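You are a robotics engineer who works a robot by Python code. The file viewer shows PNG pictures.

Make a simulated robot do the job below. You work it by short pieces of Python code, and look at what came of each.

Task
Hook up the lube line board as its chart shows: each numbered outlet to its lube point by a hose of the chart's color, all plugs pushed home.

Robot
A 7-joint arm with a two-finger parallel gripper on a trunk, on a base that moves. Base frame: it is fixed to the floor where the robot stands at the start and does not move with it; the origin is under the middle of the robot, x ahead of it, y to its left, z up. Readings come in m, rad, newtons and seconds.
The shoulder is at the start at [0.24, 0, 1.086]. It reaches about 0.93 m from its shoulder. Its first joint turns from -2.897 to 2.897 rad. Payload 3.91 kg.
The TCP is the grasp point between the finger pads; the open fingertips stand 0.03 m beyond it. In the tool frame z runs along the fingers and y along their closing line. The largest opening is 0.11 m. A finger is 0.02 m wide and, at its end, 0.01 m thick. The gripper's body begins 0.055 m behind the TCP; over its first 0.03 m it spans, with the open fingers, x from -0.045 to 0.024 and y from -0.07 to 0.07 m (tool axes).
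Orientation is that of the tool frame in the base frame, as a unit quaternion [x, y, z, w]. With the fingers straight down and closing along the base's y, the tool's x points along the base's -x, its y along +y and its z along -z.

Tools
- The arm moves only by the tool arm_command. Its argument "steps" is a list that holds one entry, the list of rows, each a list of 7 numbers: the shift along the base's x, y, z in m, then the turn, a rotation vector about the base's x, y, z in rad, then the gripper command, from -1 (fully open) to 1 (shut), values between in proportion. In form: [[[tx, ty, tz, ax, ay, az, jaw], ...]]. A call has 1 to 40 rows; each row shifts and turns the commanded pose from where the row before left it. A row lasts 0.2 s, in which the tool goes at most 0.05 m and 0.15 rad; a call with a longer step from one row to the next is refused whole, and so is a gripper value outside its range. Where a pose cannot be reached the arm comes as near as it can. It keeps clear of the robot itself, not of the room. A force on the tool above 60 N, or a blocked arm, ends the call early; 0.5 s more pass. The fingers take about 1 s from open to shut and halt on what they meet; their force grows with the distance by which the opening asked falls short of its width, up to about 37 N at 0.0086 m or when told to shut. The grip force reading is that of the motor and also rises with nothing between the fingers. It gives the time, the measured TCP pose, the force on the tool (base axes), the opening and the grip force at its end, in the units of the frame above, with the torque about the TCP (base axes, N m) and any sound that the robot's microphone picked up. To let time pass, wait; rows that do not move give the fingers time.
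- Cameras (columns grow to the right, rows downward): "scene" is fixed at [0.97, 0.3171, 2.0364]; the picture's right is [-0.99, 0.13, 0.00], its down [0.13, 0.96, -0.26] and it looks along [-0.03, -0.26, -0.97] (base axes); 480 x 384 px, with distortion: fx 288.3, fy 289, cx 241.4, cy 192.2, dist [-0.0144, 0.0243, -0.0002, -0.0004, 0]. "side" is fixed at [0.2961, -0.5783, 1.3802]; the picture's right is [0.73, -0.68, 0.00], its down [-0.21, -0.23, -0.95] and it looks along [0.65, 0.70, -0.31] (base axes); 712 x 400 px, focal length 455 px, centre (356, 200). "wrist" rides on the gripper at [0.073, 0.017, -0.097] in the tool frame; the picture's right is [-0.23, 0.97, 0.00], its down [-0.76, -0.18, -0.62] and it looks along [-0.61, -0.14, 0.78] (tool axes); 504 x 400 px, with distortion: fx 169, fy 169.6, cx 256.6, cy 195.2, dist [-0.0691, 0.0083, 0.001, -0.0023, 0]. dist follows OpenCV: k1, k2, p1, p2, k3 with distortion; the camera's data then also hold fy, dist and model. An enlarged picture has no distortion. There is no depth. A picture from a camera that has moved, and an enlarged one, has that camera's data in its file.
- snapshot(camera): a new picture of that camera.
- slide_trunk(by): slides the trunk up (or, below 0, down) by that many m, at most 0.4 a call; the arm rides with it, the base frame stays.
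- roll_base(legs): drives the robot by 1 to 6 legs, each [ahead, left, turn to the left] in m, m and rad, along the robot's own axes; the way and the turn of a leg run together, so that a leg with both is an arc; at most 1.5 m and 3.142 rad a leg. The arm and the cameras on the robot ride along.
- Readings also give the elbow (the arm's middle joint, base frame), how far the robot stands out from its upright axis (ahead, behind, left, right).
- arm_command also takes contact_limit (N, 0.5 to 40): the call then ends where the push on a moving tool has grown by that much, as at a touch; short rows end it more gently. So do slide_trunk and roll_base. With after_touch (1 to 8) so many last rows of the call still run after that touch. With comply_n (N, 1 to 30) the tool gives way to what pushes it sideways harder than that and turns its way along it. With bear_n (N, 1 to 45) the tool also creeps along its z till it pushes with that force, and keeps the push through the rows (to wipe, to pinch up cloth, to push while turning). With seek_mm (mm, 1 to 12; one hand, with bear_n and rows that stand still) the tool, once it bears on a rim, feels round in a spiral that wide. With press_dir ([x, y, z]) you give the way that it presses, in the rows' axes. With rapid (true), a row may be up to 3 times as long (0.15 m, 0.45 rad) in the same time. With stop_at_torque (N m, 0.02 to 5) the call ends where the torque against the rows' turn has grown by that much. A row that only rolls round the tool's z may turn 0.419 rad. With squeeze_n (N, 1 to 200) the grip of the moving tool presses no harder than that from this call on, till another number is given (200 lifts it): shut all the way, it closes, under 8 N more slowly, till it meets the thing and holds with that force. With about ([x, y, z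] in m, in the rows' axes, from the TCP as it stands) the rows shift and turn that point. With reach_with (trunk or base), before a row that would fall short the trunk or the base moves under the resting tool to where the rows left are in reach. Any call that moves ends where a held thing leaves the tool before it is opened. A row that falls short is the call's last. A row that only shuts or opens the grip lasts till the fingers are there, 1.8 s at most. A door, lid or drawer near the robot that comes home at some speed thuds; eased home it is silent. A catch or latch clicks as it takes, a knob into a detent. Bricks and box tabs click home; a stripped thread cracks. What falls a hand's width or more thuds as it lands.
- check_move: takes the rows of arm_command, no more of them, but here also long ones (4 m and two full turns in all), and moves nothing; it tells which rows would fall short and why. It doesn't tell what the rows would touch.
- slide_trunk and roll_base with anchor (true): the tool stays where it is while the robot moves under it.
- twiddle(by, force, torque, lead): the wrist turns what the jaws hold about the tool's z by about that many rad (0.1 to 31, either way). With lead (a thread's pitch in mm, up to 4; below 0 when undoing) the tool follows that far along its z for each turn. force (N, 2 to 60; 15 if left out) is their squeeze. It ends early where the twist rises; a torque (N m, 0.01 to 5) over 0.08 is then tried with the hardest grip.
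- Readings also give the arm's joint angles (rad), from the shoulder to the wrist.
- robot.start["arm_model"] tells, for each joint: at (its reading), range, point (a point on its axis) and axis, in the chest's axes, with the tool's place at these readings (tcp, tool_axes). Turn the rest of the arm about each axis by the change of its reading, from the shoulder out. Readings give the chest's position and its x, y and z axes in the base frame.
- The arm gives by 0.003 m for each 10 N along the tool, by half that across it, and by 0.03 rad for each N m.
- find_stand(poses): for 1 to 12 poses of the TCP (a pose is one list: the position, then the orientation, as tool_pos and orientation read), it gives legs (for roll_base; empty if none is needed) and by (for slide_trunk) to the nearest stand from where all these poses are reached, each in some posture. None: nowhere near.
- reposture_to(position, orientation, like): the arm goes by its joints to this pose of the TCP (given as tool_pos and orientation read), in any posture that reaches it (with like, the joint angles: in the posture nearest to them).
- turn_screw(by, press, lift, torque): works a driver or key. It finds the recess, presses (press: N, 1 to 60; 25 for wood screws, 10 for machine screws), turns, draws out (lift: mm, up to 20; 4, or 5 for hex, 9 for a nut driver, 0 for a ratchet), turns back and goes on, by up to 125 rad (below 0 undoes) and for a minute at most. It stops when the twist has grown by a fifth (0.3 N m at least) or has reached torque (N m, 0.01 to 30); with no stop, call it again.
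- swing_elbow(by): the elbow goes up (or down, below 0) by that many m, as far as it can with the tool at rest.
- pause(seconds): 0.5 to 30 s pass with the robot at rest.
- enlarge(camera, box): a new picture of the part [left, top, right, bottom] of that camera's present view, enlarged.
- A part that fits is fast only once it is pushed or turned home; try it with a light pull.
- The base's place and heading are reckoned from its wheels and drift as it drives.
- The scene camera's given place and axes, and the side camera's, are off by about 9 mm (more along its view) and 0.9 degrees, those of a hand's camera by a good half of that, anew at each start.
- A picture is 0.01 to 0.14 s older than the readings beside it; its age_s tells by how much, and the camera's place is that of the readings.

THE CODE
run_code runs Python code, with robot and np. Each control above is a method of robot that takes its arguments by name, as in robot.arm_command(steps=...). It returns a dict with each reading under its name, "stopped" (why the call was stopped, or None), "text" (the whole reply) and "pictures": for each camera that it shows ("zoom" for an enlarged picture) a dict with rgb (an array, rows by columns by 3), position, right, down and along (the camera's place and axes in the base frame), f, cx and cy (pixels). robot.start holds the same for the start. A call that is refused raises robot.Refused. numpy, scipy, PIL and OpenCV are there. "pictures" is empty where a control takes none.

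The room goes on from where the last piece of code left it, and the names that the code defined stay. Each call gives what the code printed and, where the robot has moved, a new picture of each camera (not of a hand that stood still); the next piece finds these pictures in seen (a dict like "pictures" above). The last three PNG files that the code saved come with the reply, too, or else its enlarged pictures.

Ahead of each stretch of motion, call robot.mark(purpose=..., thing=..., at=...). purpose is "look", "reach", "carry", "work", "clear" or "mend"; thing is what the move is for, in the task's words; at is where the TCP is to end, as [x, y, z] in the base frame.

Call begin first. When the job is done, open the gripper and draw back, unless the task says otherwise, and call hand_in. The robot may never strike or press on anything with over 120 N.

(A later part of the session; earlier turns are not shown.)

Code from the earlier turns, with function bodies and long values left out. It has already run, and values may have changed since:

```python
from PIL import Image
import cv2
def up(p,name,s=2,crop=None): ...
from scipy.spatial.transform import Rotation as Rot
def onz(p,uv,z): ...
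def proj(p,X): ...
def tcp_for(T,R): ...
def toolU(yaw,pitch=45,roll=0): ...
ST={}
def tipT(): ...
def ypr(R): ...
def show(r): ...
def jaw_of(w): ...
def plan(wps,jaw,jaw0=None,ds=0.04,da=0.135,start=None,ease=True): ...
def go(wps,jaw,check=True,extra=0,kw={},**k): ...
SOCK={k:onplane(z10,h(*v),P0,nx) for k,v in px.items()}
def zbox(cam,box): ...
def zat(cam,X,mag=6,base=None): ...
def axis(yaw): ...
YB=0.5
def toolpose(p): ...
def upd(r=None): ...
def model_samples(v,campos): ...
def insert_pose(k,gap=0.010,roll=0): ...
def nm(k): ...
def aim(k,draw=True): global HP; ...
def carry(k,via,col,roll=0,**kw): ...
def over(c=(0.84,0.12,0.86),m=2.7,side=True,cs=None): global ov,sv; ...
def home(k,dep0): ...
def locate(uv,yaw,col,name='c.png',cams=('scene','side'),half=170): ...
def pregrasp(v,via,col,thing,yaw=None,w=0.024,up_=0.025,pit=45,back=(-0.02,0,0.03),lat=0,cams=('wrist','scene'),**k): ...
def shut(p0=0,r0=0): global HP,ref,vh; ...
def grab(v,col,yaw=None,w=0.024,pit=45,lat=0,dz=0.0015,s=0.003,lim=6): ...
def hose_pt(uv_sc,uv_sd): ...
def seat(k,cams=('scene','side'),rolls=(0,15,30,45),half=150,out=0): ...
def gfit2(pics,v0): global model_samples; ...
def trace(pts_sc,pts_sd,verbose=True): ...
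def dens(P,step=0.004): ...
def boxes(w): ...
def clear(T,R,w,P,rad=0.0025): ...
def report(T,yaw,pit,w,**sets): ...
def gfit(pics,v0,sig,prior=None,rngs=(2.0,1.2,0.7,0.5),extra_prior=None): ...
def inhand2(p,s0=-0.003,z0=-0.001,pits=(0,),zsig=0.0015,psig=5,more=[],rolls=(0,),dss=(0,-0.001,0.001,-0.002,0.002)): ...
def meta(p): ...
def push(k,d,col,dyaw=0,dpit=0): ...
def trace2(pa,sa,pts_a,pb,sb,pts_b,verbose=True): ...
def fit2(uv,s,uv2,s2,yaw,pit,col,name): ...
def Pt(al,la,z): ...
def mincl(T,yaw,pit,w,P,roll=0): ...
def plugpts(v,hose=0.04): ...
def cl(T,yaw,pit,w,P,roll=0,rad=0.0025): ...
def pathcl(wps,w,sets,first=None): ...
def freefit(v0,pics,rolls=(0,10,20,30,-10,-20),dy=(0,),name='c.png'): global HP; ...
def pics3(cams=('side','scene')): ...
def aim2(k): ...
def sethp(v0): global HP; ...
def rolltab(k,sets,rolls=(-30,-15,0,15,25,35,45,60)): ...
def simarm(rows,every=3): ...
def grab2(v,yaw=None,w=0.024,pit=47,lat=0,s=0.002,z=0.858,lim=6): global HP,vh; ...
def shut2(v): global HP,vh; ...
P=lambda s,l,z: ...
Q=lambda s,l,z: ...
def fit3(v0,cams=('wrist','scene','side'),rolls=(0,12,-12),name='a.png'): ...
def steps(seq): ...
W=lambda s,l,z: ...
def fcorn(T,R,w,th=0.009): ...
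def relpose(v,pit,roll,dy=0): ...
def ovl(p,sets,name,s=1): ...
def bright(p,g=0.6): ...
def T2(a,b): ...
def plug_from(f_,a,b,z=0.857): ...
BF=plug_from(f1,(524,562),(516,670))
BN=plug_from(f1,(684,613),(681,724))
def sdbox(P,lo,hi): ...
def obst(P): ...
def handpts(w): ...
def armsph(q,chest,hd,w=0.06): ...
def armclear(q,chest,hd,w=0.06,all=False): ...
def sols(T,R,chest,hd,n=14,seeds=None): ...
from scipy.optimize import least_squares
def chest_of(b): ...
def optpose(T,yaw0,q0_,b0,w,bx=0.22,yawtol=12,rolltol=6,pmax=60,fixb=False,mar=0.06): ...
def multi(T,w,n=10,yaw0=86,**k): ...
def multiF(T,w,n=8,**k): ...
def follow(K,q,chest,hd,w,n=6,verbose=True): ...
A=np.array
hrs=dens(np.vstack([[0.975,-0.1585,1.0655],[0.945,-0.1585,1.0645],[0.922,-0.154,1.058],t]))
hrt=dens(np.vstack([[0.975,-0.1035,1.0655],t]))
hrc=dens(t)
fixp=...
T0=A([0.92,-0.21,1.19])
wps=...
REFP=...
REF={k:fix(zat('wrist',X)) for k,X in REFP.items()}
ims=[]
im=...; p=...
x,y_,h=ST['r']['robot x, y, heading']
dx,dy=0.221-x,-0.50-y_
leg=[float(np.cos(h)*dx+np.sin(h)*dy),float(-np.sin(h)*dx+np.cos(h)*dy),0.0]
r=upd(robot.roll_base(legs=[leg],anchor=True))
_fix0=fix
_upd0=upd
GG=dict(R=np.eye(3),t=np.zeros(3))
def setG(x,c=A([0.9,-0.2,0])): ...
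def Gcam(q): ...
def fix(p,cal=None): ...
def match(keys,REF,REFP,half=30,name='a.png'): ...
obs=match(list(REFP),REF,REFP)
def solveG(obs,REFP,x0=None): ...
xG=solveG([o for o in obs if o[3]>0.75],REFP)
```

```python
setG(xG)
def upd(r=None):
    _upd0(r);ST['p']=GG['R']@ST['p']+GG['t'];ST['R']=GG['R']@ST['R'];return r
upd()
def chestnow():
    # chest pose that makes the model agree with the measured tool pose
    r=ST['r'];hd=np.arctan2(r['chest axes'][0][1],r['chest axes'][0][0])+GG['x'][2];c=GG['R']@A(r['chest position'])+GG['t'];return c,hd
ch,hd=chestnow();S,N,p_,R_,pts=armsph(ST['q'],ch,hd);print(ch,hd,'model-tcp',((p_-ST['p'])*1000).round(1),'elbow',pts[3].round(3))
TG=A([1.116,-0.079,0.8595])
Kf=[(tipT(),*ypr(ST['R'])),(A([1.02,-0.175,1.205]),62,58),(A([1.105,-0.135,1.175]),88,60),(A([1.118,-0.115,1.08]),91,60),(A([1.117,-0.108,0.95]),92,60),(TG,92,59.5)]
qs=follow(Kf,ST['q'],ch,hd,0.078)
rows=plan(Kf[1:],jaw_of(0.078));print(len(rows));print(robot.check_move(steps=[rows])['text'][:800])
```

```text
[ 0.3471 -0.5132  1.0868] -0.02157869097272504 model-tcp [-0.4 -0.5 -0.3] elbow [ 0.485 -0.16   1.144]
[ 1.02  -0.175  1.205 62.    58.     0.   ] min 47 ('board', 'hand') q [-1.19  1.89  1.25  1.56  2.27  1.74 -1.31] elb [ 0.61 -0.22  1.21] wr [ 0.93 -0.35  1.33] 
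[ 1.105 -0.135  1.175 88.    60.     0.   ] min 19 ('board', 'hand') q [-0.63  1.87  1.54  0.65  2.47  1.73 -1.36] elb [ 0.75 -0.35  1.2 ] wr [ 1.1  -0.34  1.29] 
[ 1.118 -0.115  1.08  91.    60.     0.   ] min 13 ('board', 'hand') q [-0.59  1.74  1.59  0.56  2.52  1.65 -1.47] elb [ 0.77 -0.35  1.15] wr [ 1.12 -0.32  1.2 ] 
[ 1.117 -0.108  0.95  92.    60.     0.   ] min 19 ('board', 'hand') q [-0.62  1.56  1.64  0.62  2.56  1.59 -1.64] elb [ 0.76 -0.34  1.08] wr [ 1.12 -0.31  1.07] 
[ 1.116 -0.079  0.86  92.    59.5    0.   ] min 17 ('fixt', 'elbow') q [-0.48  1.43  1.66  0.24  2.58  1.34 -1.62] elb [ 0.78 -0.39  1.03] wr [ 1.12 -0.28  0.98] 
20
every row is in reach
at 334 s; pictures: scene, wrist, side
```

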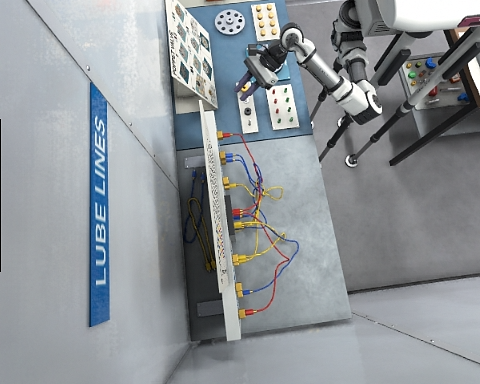

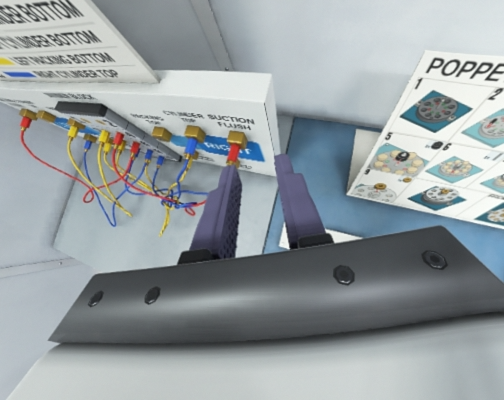

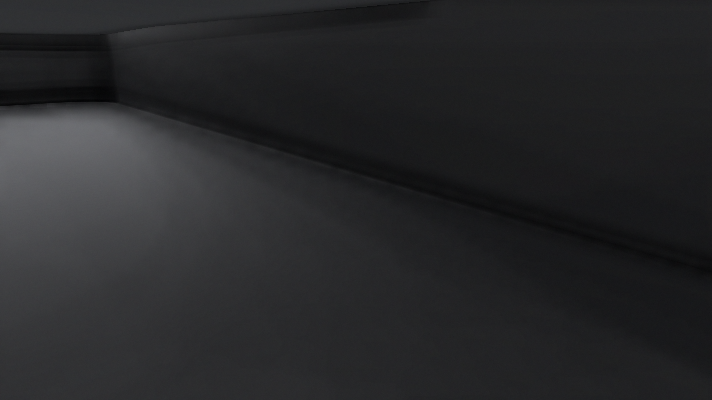

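```python
K1=[(A([1.02,-0.18,1.215]),62,58),(A([1.108,-0.135,1.20]),88,60),(A([1.120,-0.115,1.125]),91,60)]
follow([(tipT(),*ypr(ST['R']))]+K1,ST['q'],ch,hd,0.078)
robot.mark(purpose='reach',thing='both plugs of the blue hose behind the board',at=list(tcp_for(TG,toolU(91,59.5))))
r=go(K1,jaw_of(0.076),ds=0.028,da=0.10)
ch,hd=chestnow();print({k:(round(v[0]*1000),v[1]) for k,v in armclear(ST['q'],ch,hd,0.078,True).items()})
up(zbox('scene',[150,60,290,172]),'a.png',2.4)
up(zat('wrist',A([1.108,-0.087,0.857]),mag=4),'b.png',2)
```

```text
[ 1.02  -0.18   1.215 62.    58.     0.   ] min 56 ('board', 'hand') q [-1.18  1.91  1.25  1.55  2.26  1.75 -1.31] elb [ 0.61 -0.22  1.22] wr [ 0.93 -0.36  1.34] 
[ 1.108 -0.135  1.2   88.    60.     0.   ] min 38 ('wall', 'hand') q [-0.55  1.91  1.56  0.49  2.47  1.68 -1.29] elb [ 0.76 -0.38  1.21] wr [ 1.1  -0.34  1.32] 
[ 1.12  -0.115  1.125 91.    60.     0.   ] min 19 ('wall', 'wrist') q [-0.33  1.79  1.61  0.05  2.52  1.48 -1.26] elb [ 0.79 -0.44  1.16] wr [ 1.12 -0.32  1.24] 
NOT RUN: would fall short: row 14 (row 14: the arm is stretched; short by 0.003 m and 0.0 rad; another posture of the arm reaches the last pose; with reach_with the robot looks for a place from which the rows are in reach)
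{'board': (97, 'hand'), 'chart': (168, 'hand'), 'wall': (257, 'hand'), 'easel': (254, 'hand'), 'fixt': (164, 'upper'), 'plugs': (103, 'hand')}
at 334 s; pictures: scene, wrist, side, a.png, b.png
```

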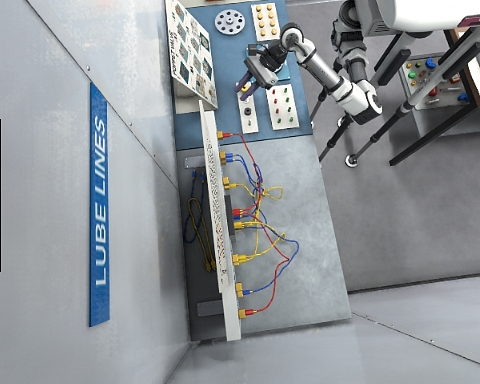

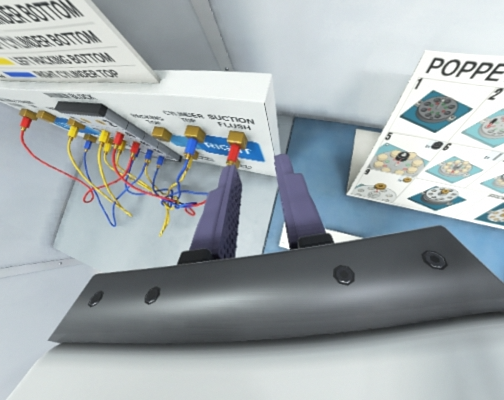

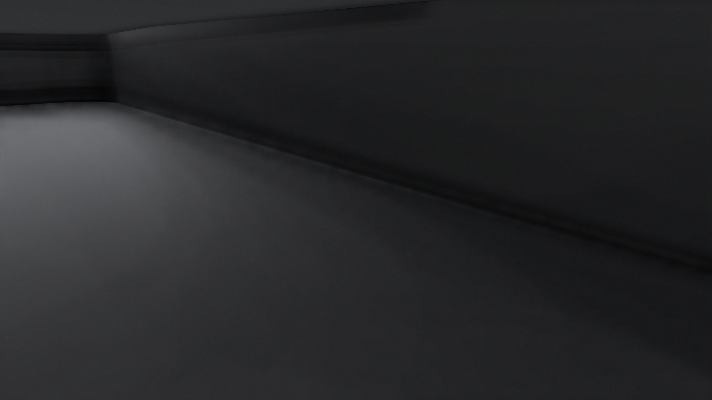

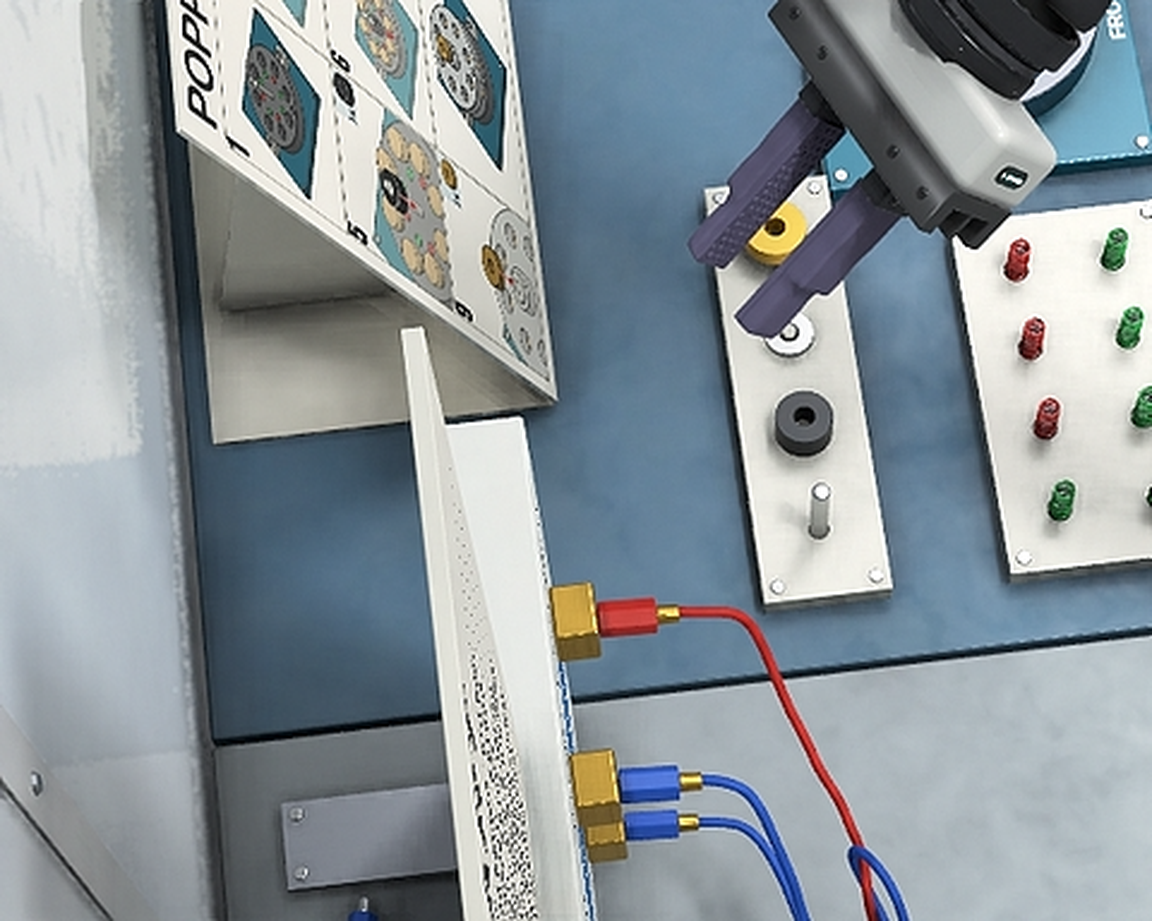

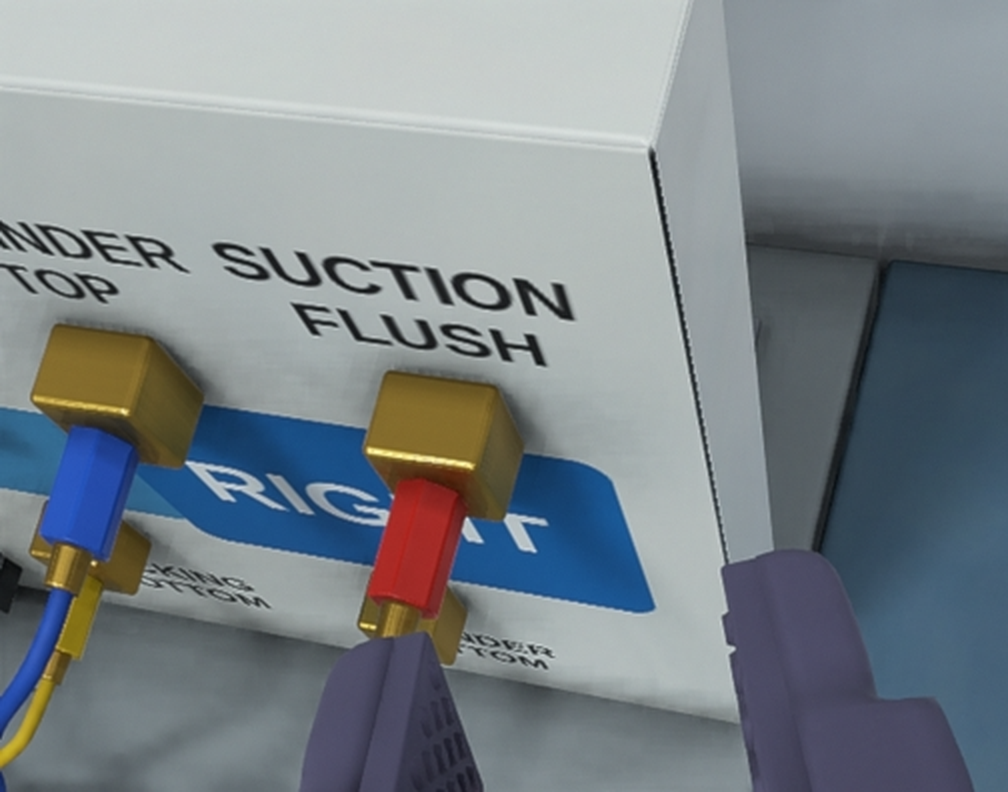

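```python
K1=[(A([1.01,-0.20,1.205]),60,60),(A([1.10,-0.16,1.185]),85,66),(A([1.117,-0.14,1.11]),89,66),(A([1.118,-0.11,1.03]),90,64)]
K2=[(A([1.117,-0.10,0.93]),90.5,61),(A([1.116,-0.095,0.89]),90.5,60),(A([1.115,-0.079,0.8595]),90.5,59.5)]
follow([(tipT(),*ypr(ST['R']))]+K1+K2,ST['q'],ch,hd,0.076)
rows=plan(K1+K2,jaw_of(0.076));print(len(rows));print(robot.check_move(steps=[rows])['text'][:800])
```

```text
[ 1.01  -0.2    1.205 60.    60.     0.   ] min 47 ('board', 'hand') q [-1.21  1.9   1.25  1.67  2.28  1.76 -1.36] elb [ 0.6  -0.21  1.21] wr [ 0.91 -0.38  1.32] 
[ 1.1   -0.16   1.185 85.    66.     0.   ] min 27 ('board', 'hand') q [-0.72  1.89  1.56  0.91  2.5   1.79 -1.45] elb [ 0.73 -0.32  1.2 ] wr [ 1.08 -0.37  1.28] 
[ 1.117 -0.14   1.11  89.    66.     0.   ] min 14 ('board', 'hand') q [-0.64  1.78  1.63  0.75  2.55  1.73 -1.52] elb [ 0.75 -0.34  1.16] wr [ 1.11 -0.35  1.21] 
[ 1.118 -0.11   1.03  90.    64.     0.   ] min 17 ('board', 'hand') q [-0.66  1.67  1.65  0.71  2.57  1.65 -1.58] elb [ 0.76 -0.33  1.12] wr [ 1.12 -0.32  1.13] 
[ 1.117 -0.1    0.93  90.5   61.     0.   ] min 18 ('board', 'hand') q [-0.65  1.54  1.67  0.65  2.58  1.56 -1.66] elb [ 0.76 -0.33  1.07] wr [ 1.12 -0.31  1.04] 
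[ 1.116 -0.095  0.89  90.5   60.     0.   ] min 17 ('board', 'hand') q [-0.63  1.48  1.67  0.59  2.59  1.5  -1.68] elb [ 0.76 -0.34  1.05] wr [ 1.12 -0.3   1.01] 
[ 1.115 -0.079  0.86  90.5   59.5    0.   ] min 17 ('board', 'hand') q [-0.59  1.44  1.68  0.45  2.59  1.4  -1.66] elb [ 0.77 -0.35  1.04] wr [ 1.12 -0.28  0.98] 
19
every row is in reach
at 334 s; pictures: scene, wrist, side
```

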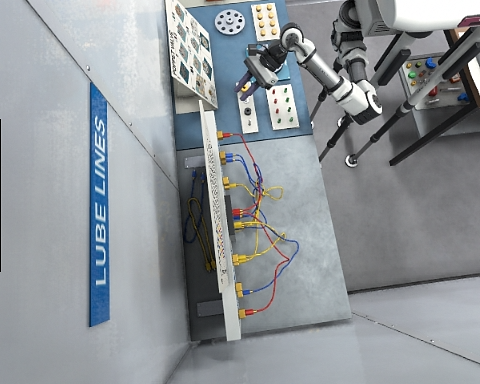

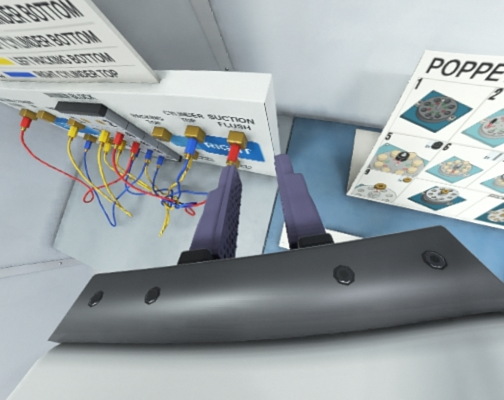

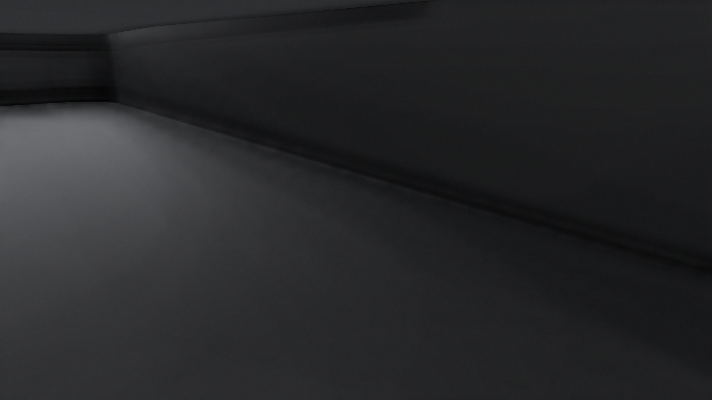

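```python
K1=[(A([1.01,-0.20,1.21]),60,60),(A([1.104,-0.16,1.19]),85.5,66),(A([1.118,-0.14,1.115]),89,66)]
r=go(K1,jaw_of(0.076),ds=0.028,da=0.10)
ch,hd=chestnow();print({k:(round(v[0]*1000),v[1]) for k,v in armclear(ST['q'],ch,hd,0.078,True).items()})
up(zbox('scene',[150,50,290,162]),'a.png',2.4)
up(zat('wrist',A([1.108,-0.087,0.857]),mag=4),'b.png',2)
```

```text
t 337.5 stop None | T [ 1.1163 -0.1401  1.1137] ypr [88.9 66.   0.1] F [-0.2, -0.4, 1.3] M [0.04, -0.02, -0.01] w 0.0757 gf 0.2
   q [-0.632, 1.838, 1.765, 0.752, 2.407, 1.695, -1.55] elbow [0.7568, -0.3478, 1.1742] chest [0.3493, -0.5171, 1.0866] []
{'board': (16, 'hand'), 'chart': (81, 'hand'), 'wall': (30, 'hand'), 'easel': (54, 'wrist'), 'fixt': (138, 'upper'), 'plugs': (62, 'hand')}
at 337 s; pictures: scene, wrist, side, a.png, b.png
```

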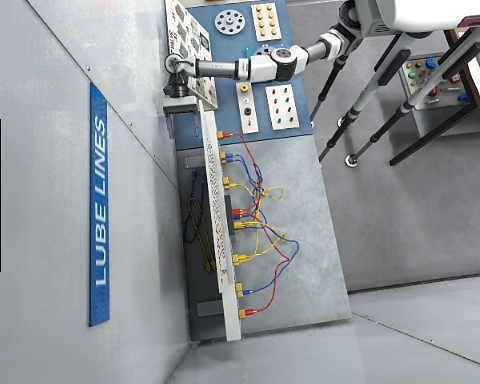

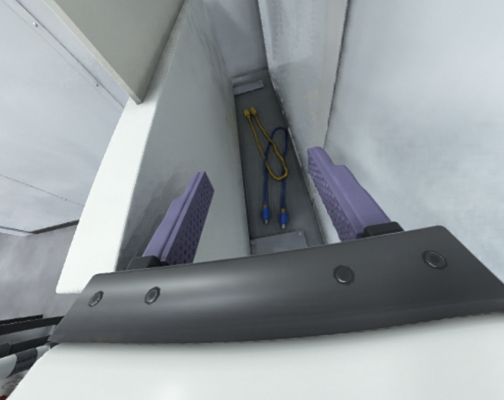

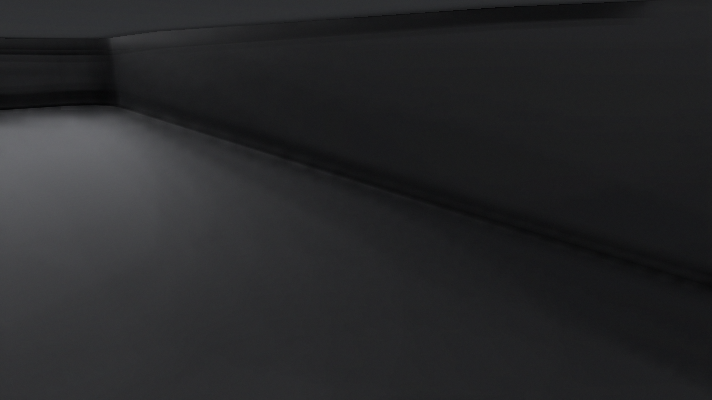

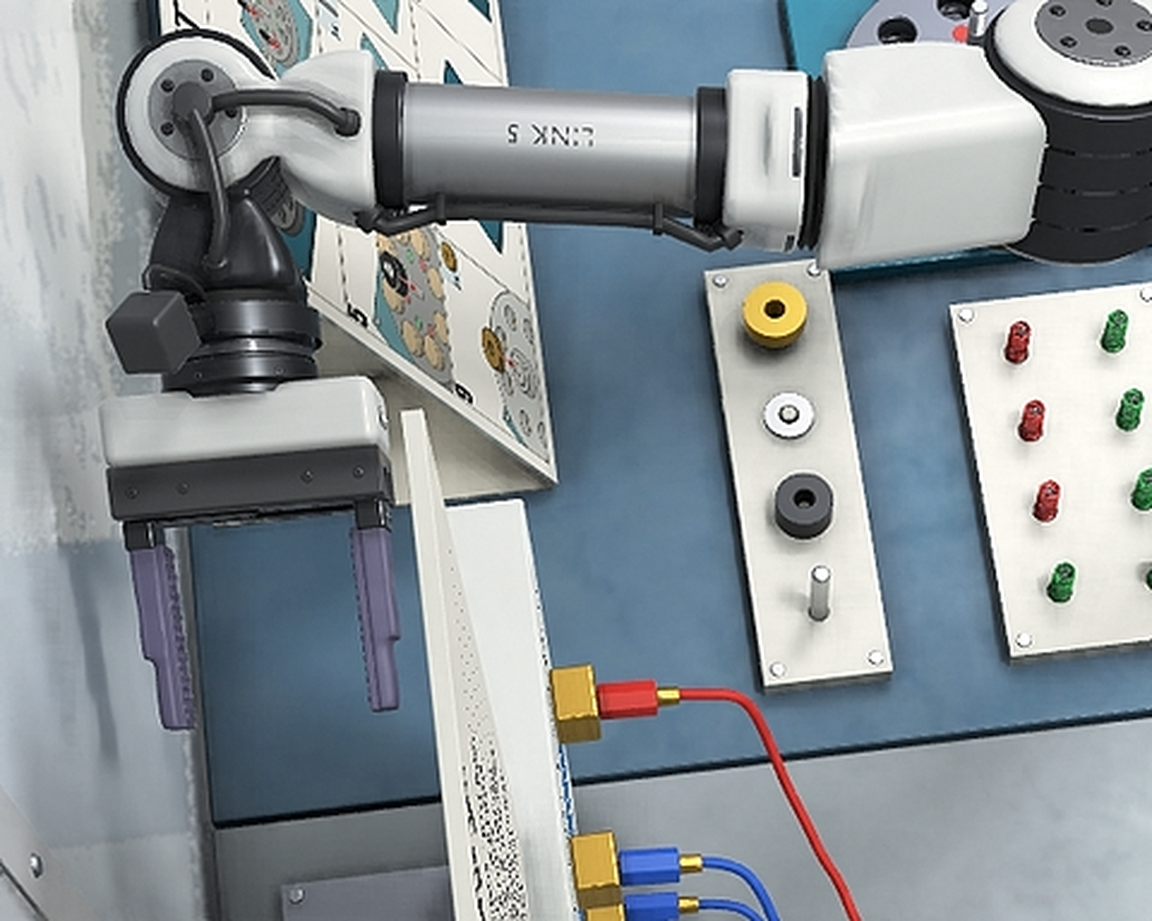

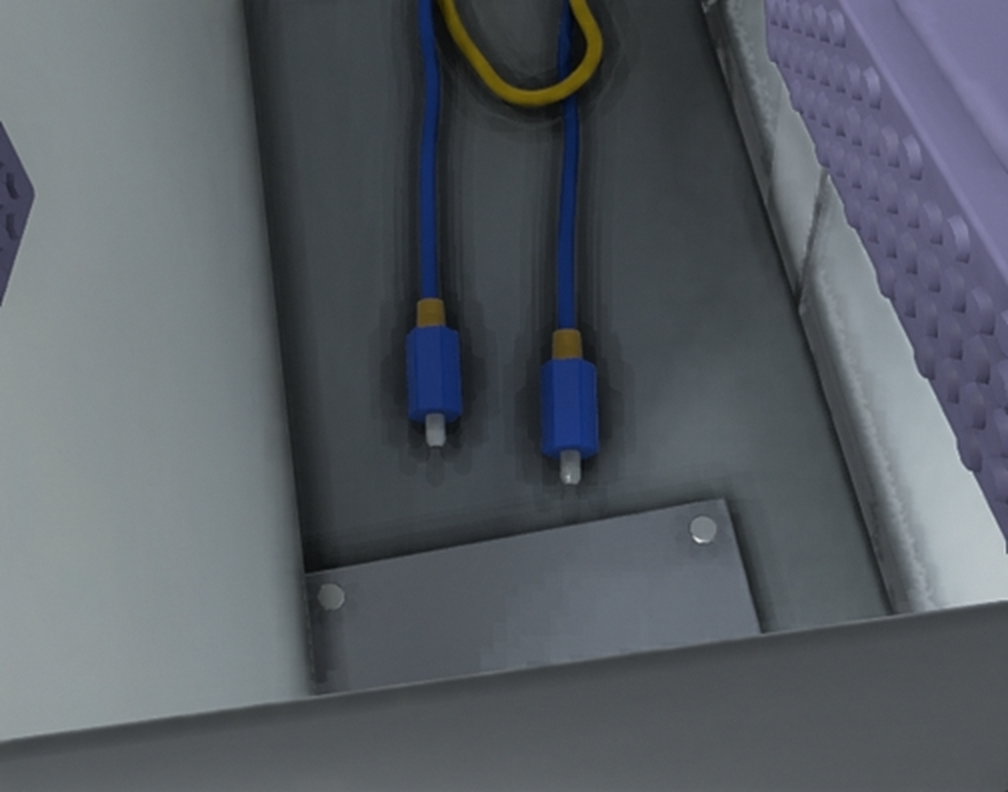

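```python
BF=fit3(BF.copy(),cams=('wrist','scene'),rolls=(0,),name='a.png');BN=fit3(BN.copy(),cams=('wrist','scene'),rolls=(0,),name='b.png')
pw=zat('wrist',A([1.108,-0.087,0.857]),mag=4);fw=fix(pw)
print('board back foot',onz(fw,A((303,560))/2,0.85).round(4),onz(fw,A((245,10))/2,0.85).round(4),'plate',onz(fw,A((724,500))/2,0.854).round(4))
ch,hd=chestnow()
K2=[(A([1.118,-0.11,1.03]),90,64),(A([1.117,-0.10,0.93]),90.5,61),(A([1.116,-0.094,0.888]),90.5,60)]
qs=follow([(tipT(),*ypr(ST['R']))]+K2+[(A([1.115,-0.079,0.8595]),90.5,59.5)],ST['q'],ch,hd,0.076)
```

```text
fit [  1.1272  -0.0958   0.855  -98.848   -2.3342  -1.5809] rel [  44.5  -10.1 -258.7] 0.14 180
fit [  1.0899  -0.0776   0.8549 -96.3898   0.0146   2.2312] rel [  61.9   27.6 -258.7] 0.05 192
board back foot [ 1.0437 -0.1245  0.85  ] [1.0425 0.0752 0.85  ] plate [ 1.1636 -0.1291  0.854 ]
[ 1.118 -0.11   1.03  90.    64.     0.   ] min 16 ('board', 'hand') q [-0.64  1.72  1.79  0.69  2.42  1.61 -1.62] elb [ 0.76 -0.34  1.13] wr [ 1.12 -0.32  1.13] 
[ 1.117 -0.1    0.93  90.5   61.     0.   ] min 18 ('board', 'hand') q [-0.63  1.58  1.81  0.64  2.44  1.53 -1.69] elb [ 0.76 -0.34  1.08] wr [ 1.12 -0.31  1.04] 
[ 1.116 -0.094  0.888 90.5   60.     0.   ] min 17 ('board', 'hand') q [-0.61  1.52  1.82  0.57  2.45  1.47 -1.71] elb [ 0.76 -0.34  1.06] wr [ 1.12 -0.3   1.01] 
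[ 1.115 -0.079  0.86  90.5   59.5    0.   ] min 17 ('board', 'hand') q [-0.57  1.47  1.82  0.43  2.45  1.38 -1.68] elb [ 0.77 -0.36  1.04] wr [ 1.12 -0.28  0.98]
at 337 s; pictures: a.png, b.png
```

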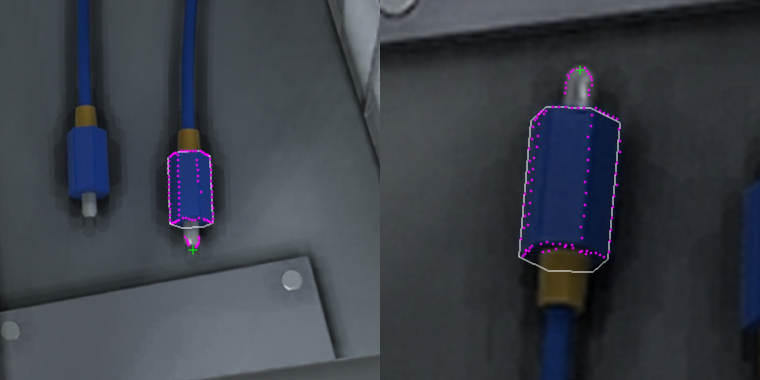

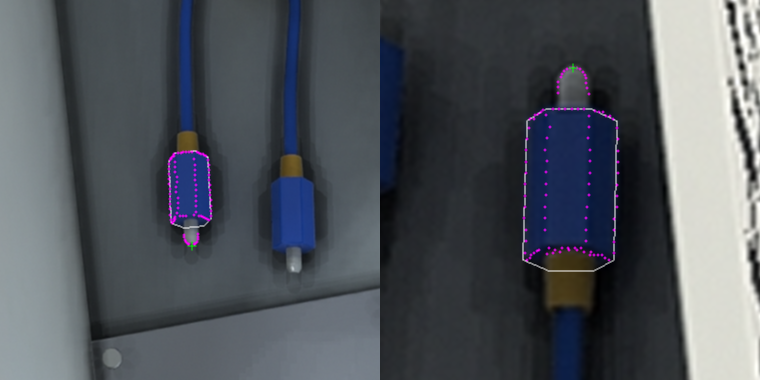

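```python
K2=[(A([1.119,-0.112,1.03]),88.5,64),(A([1.120,-0.102,0.93]),87,61),(A([1.120,-0.096,0.886]),86.5,60)]
TG=A([1.119,-0.0806,0.8595])
qs=follow([(tipT(),*ypr(ST['R']))]+K2+[(TG,86.5,60)],ST['q'],ch,hd,0.082)
S,N,_,_,_=armsph(qs[-1],ch,hd,0.082);d=obst(S[:,:3])['board']-S[:,3];print({n:round(1000*d[A(N)==n].min()) for n in set(N)})
r=go(K2,jaw_of(0.082),ds=0.022,da=0.10)
ch,hd=chestnow();print({k:(round(v[0]*1000),v[1]) for k,v in armclear(ST['q'],ch,hd,0.082,True).items()})
BF[2]=BN[2]=0.857
BF=fit3(BF.copy(),cams=('wrist',),rolls=(0,),name='a.png');BN=fit3(BN.copy(),cams=('wrist',),rolls=(0,),name='b.png')
up(zbox('scene',[160,70,280,166]),'c.png',2.4)
```

```text
[ 1.119 -0.112  1.03  88.5   64.     0.   ] min 14 ('board', 'hand') q [-0.67  1.73  1.78  0.75  2.42  1.61 -1.62] elb [ 0.75 -0.33  1.13] wr [ 1.11 -0.32  1.13] 
[ 1.12  -0.102  0.93  87.    61.     0.   ] min 15 ('board', 'hand') q [-0.69  1.6   1.81  0.74  2.44  1.51 -1.7 ] elb [ 0.75 -0.32  1.09] wr [ 1.11 -0.31  1.04] 
[ 1.12  -0.096  0.886 86.5   60.     0.   ] min 14 ('board', 'hand') q [-0.68  1.54  1.82  0.7   2.46  1.45 -1.72] elb [ 0.75 -0.32  1.06] wr [ 1.11 -0.3   1.  ] 
[ 1.119 -0.081  0.86  86.5   60.     0.   ] min 12 ('board', 'hand') q [-0.65  1.49  1.83  0.61  2.47  1.38 -1.71] elb [ 0.75 -0.33  1.05] wr [ 1.11 -0.28  0.98] 
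{'wrist': 40, 'elbow': 211, 'tube': 34, 'bracket': 23, 'flange': 25, 'fore0': 69, 'hand': 12, 'upper': 221}
t 340.0 stop None | T [ 1.1219 -0.0949  0.8848] ypr [86.7 60.3 -0.1] F [-0.5, 0.2, -0.4] M [0.01, 0.02, 0.02] w 0.0818 gf 0.1
   q [-0.668, 1.534, 1.829, 0.679, 2.457, 1.443, -1.721] elbow [0.7556, -0.3281, 1.0666] chest [0.3494, -0.5171, 1.0865] []
{'board': (15, 'hand'), 'chart': (139, 'hand'), 'wall': (23, 'hand'), 'easel': (37, 'wrist'), 'fixt': (48, 'elbow'), 'plugs': (54, 'hand')}
fit [  1.1276  -0.0952   0.8558 -99.3441   1.0896   0.2521] rel [ -0.   -5.6 -29. ] 0.33 84
fit [  1.0902  -0.0771   0.8559 -96.5271  -0.1361   0.1241] rel [ 15.9  32.7 -28.8] 0.39 81
at 340 s; pictures: scene, wrist, side, a.png, b.png, c.png
```

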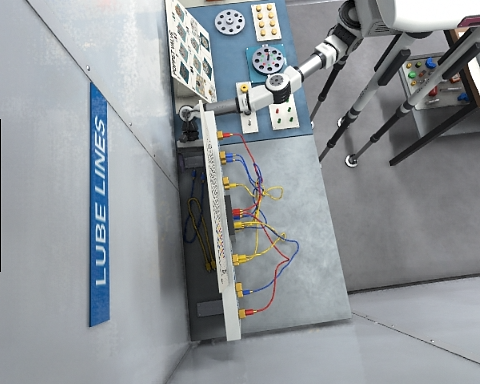

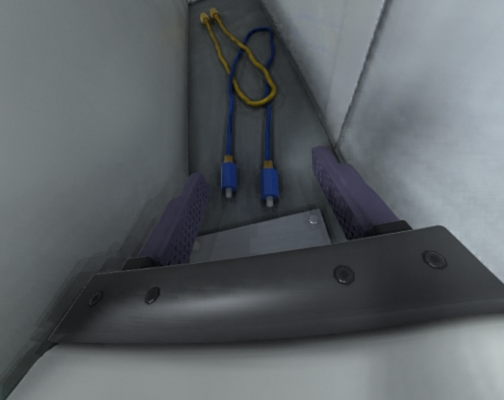

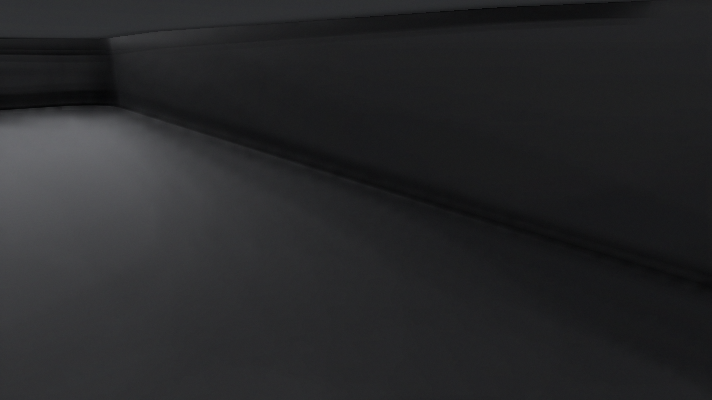

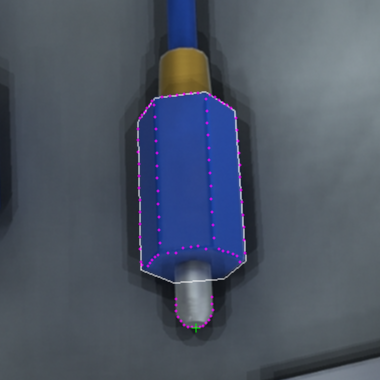

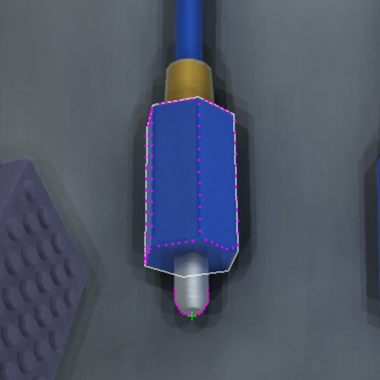

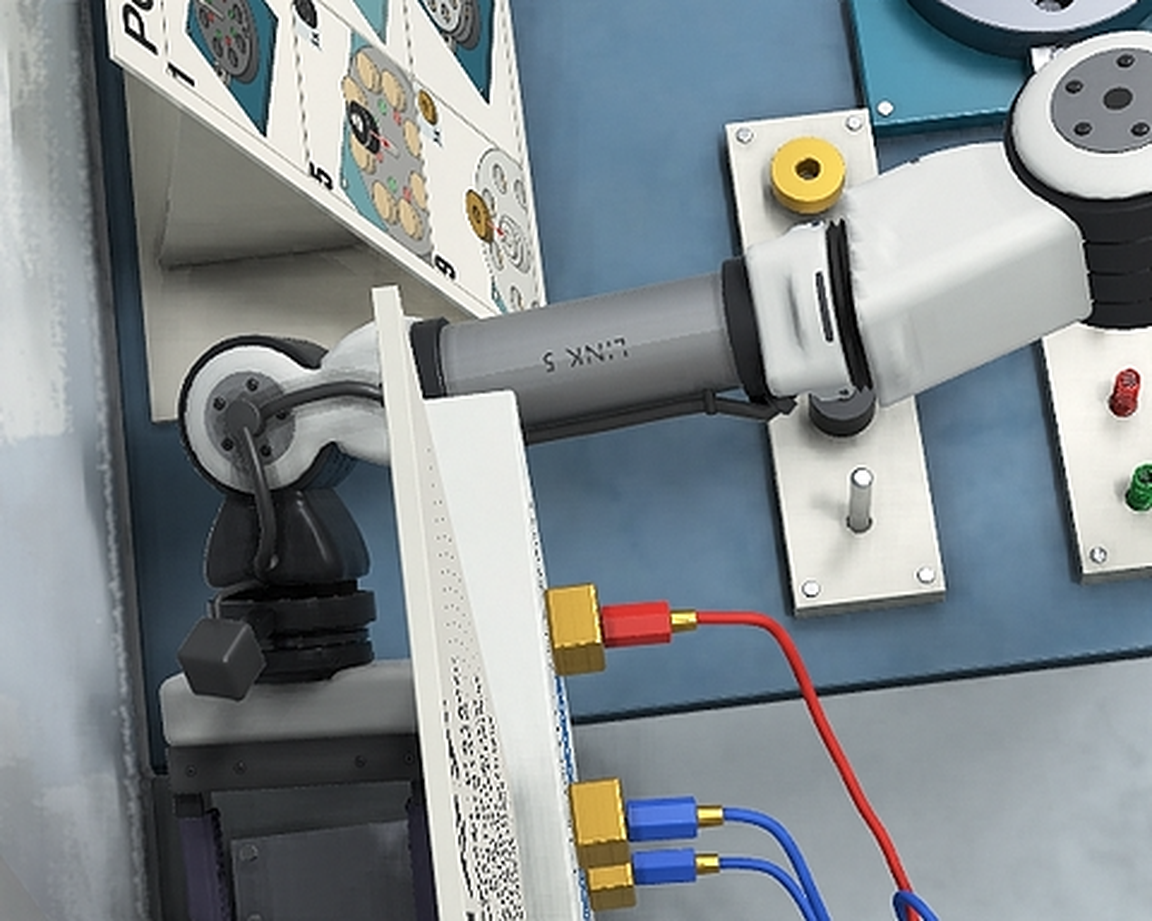

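```python
TG=A([1.1178,-0.0802,0.8592]);T0=tipT();mid=TG+(T0-TG)*[0.3,0.3,0.5]
r=go([(mid,86.5,60),(TG,86.5,60)],jaw_of(0.082),ds=0.012,kw=dict(contact_limit=5))
BF=fit3(BF.copy(),cams=('wrist',),rolls=(0,),name='a.png');BN=fit3(BN.copy(),cams=('wrist',),rolls=(0,),name='b.png')
up(zbox('wrist',[170,110,350,250]),'c.png',2)
```

```text
t 341.6 stop None | T [ 1.1167 -0.0807  0.8617] ypr [86.3 59.9 -0.1] F [-0.2, -0.4, -0.6] M [-0.03, -0.02, 0.0] w 0.0818 gf 0.1
   q [-0.681, 1.501, 1.84, 0.66, 2.466, 1.396, -1.726] elbow [0.7539, -0.3281, 1.0534] chest [0.3494, -0.5171, 1.0865] []
fit [  1.127   -0.0938   0.8567 -99.702   -0.6489   0.5099] rel [-12.4 -11.1  -5. ] 0.34 83
fit [  1.0894  -0.0756   0.8569 -96.6518  -0.7585   0.1267] rel [ 3.3 27.6 -4.8] 0.52 81
at 342 s; pictures: scene, wrist, side, a.png, b.png, c.png
```

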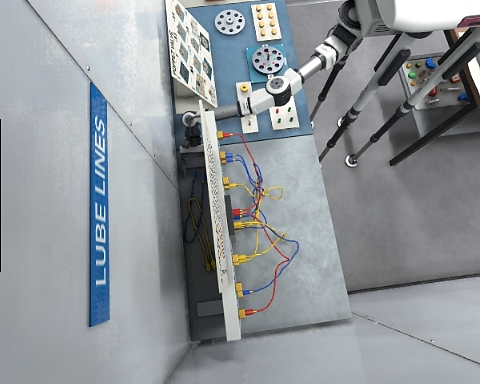

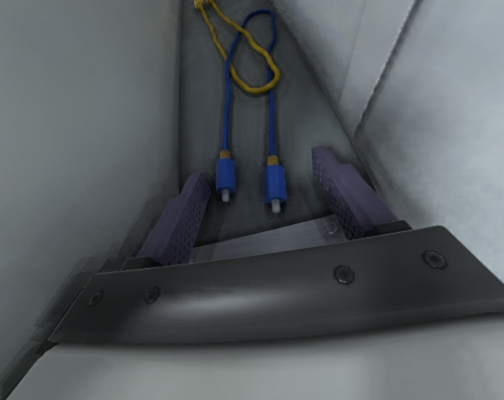

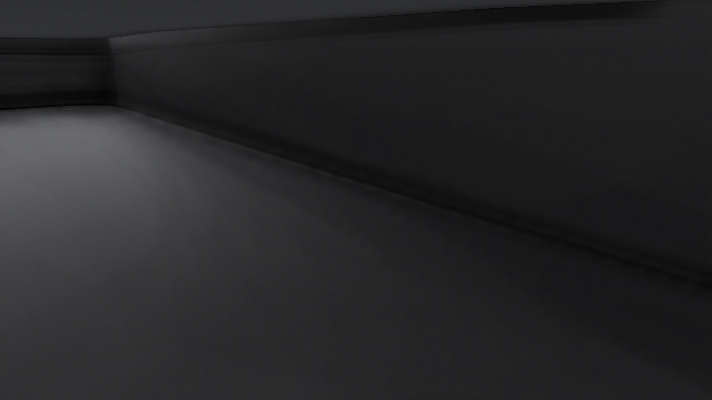

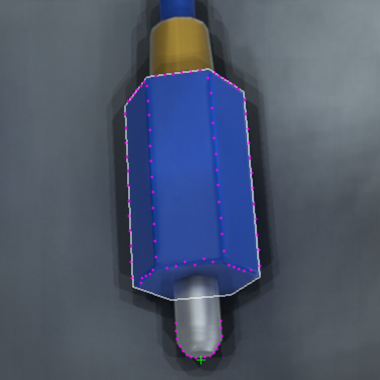

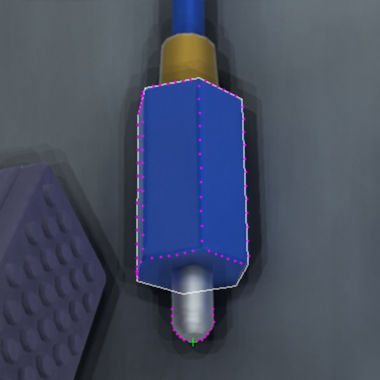

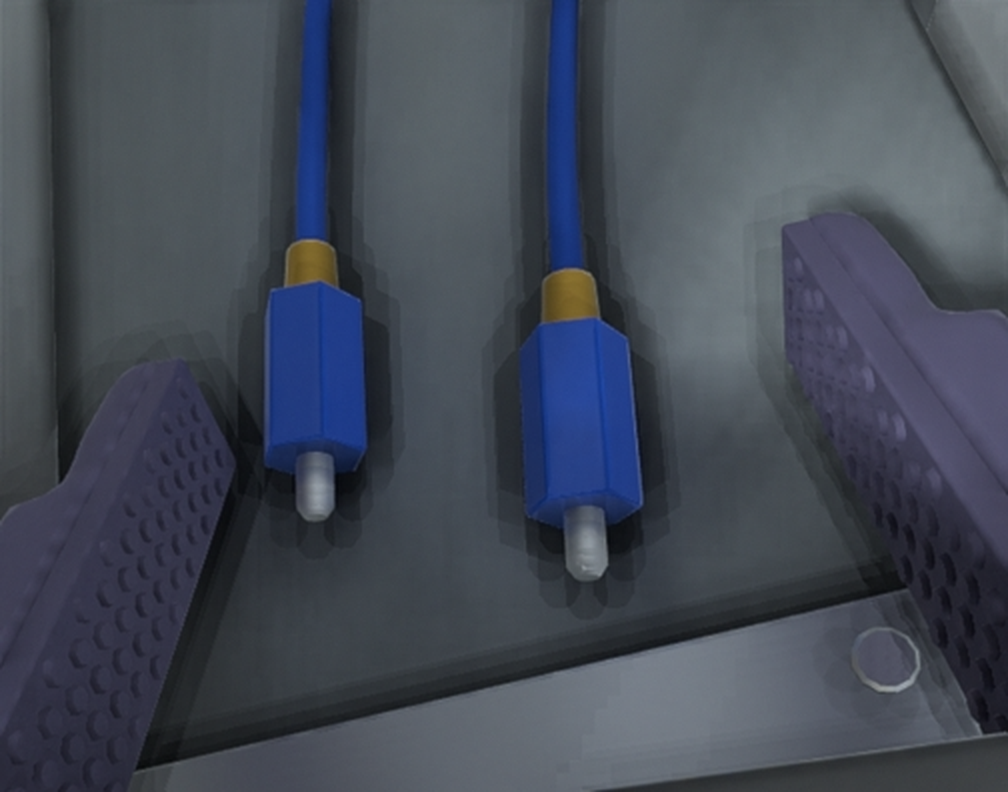

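```python
f_=axis(86.3)
rows=[[float(x) for x in list(f_*0.002+A([0.0008,0,-0.0024]))+[0,0,0,jaw_of(0.078)]]]+[[0,0,0,0,0,0,jaw_of(w)] for w in(0.062,0.048,0.036)]
r=upd(robot.arm_command(steps=[rows]));show(r)
up(zbox('wrist',[190,120,330,230]),'c.png',2)
```

```text
t 342.9 stop None | T [ 1.1175 -0.0799  0.8575] ypr [86.3 59.9 -0.2] F [0.3, -0.3, -0.3] M [-0.02, 0.01, 0.01] w 0.0358 gf 0.0
   q [-0.672, 1.494, 1.84, 0.635, 2.464, 1.384, -1.719] elbow [0.757, -0.3318, 1.0505] chest [0.3494, -0.5171, 1.0865] []
at 343 s; pictures: scene, wrist, side, c.png
```

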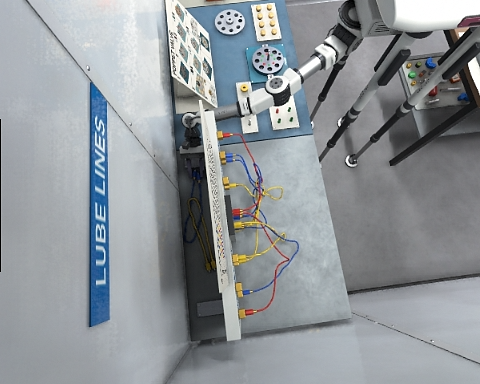

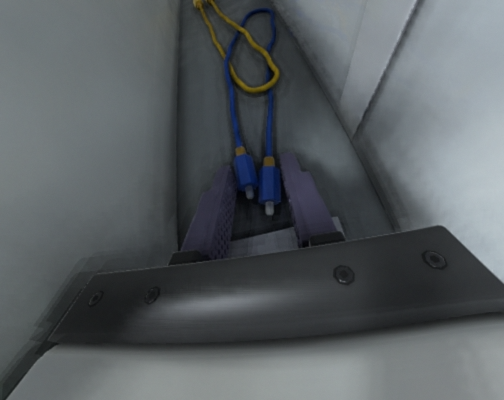

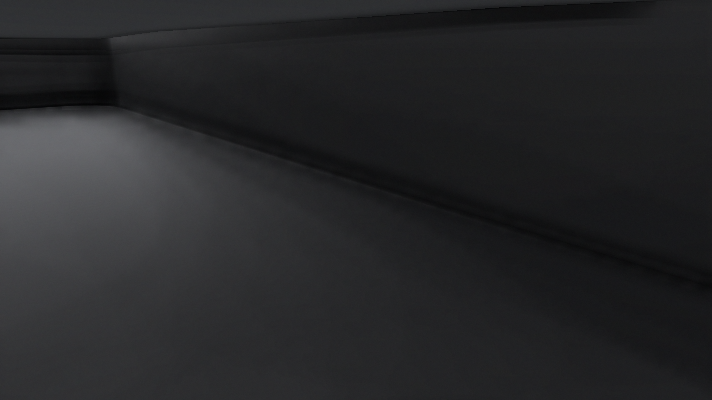

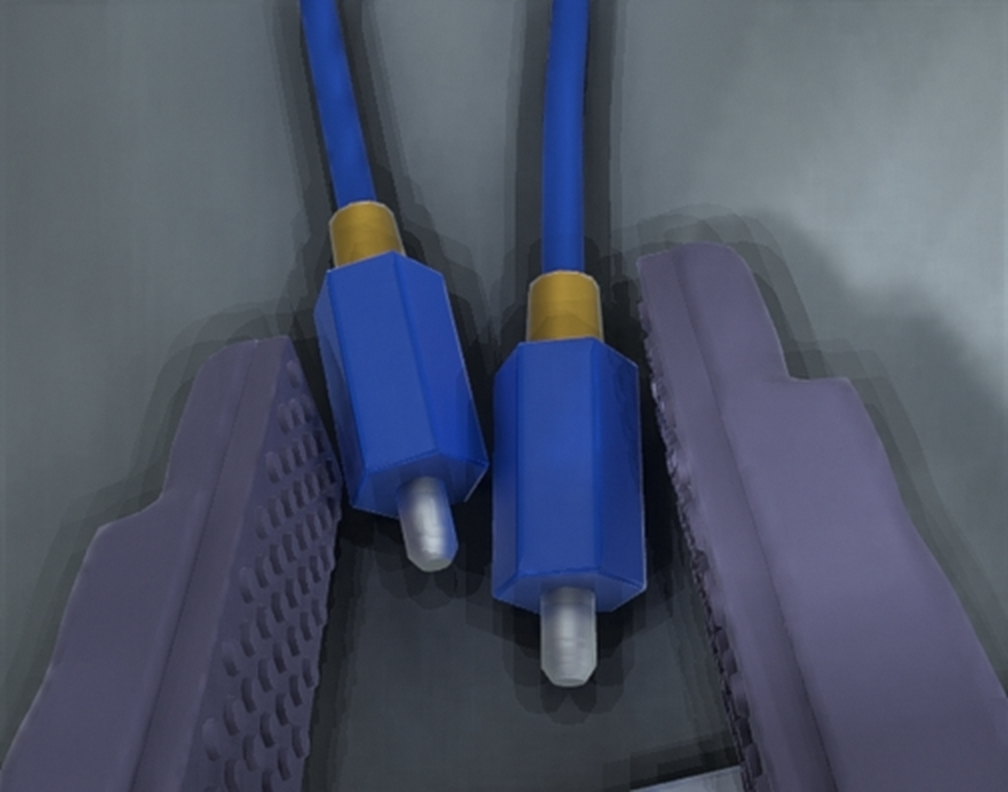

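```python
r=upd(robot.arm_command(steps=[[[0,0,0,0,0,0,1.0]]],squeeze_n=20));show(r)
up(zbox('wrist',[190,120,330,230]),'c.png',2)
```

```text
t 348.3 stop None | T [ 1.1186 -0.0783  0.8606] ypr [86.2 60.1  0.2] F [0.5, -0.6, 4.0] M [0.04, 0.01, -0.01] w 0.0275 gf 17.9
   q [-0.67, 1.497, 1.841, 0.635, 2.466, 1.386, -1.716] elbow [0.7554, -0.3295, 1.0514] chest [0.3491, -0.5173, 1.0866] []
at 348 s; pictures: scene, wrist, side, c.png
```

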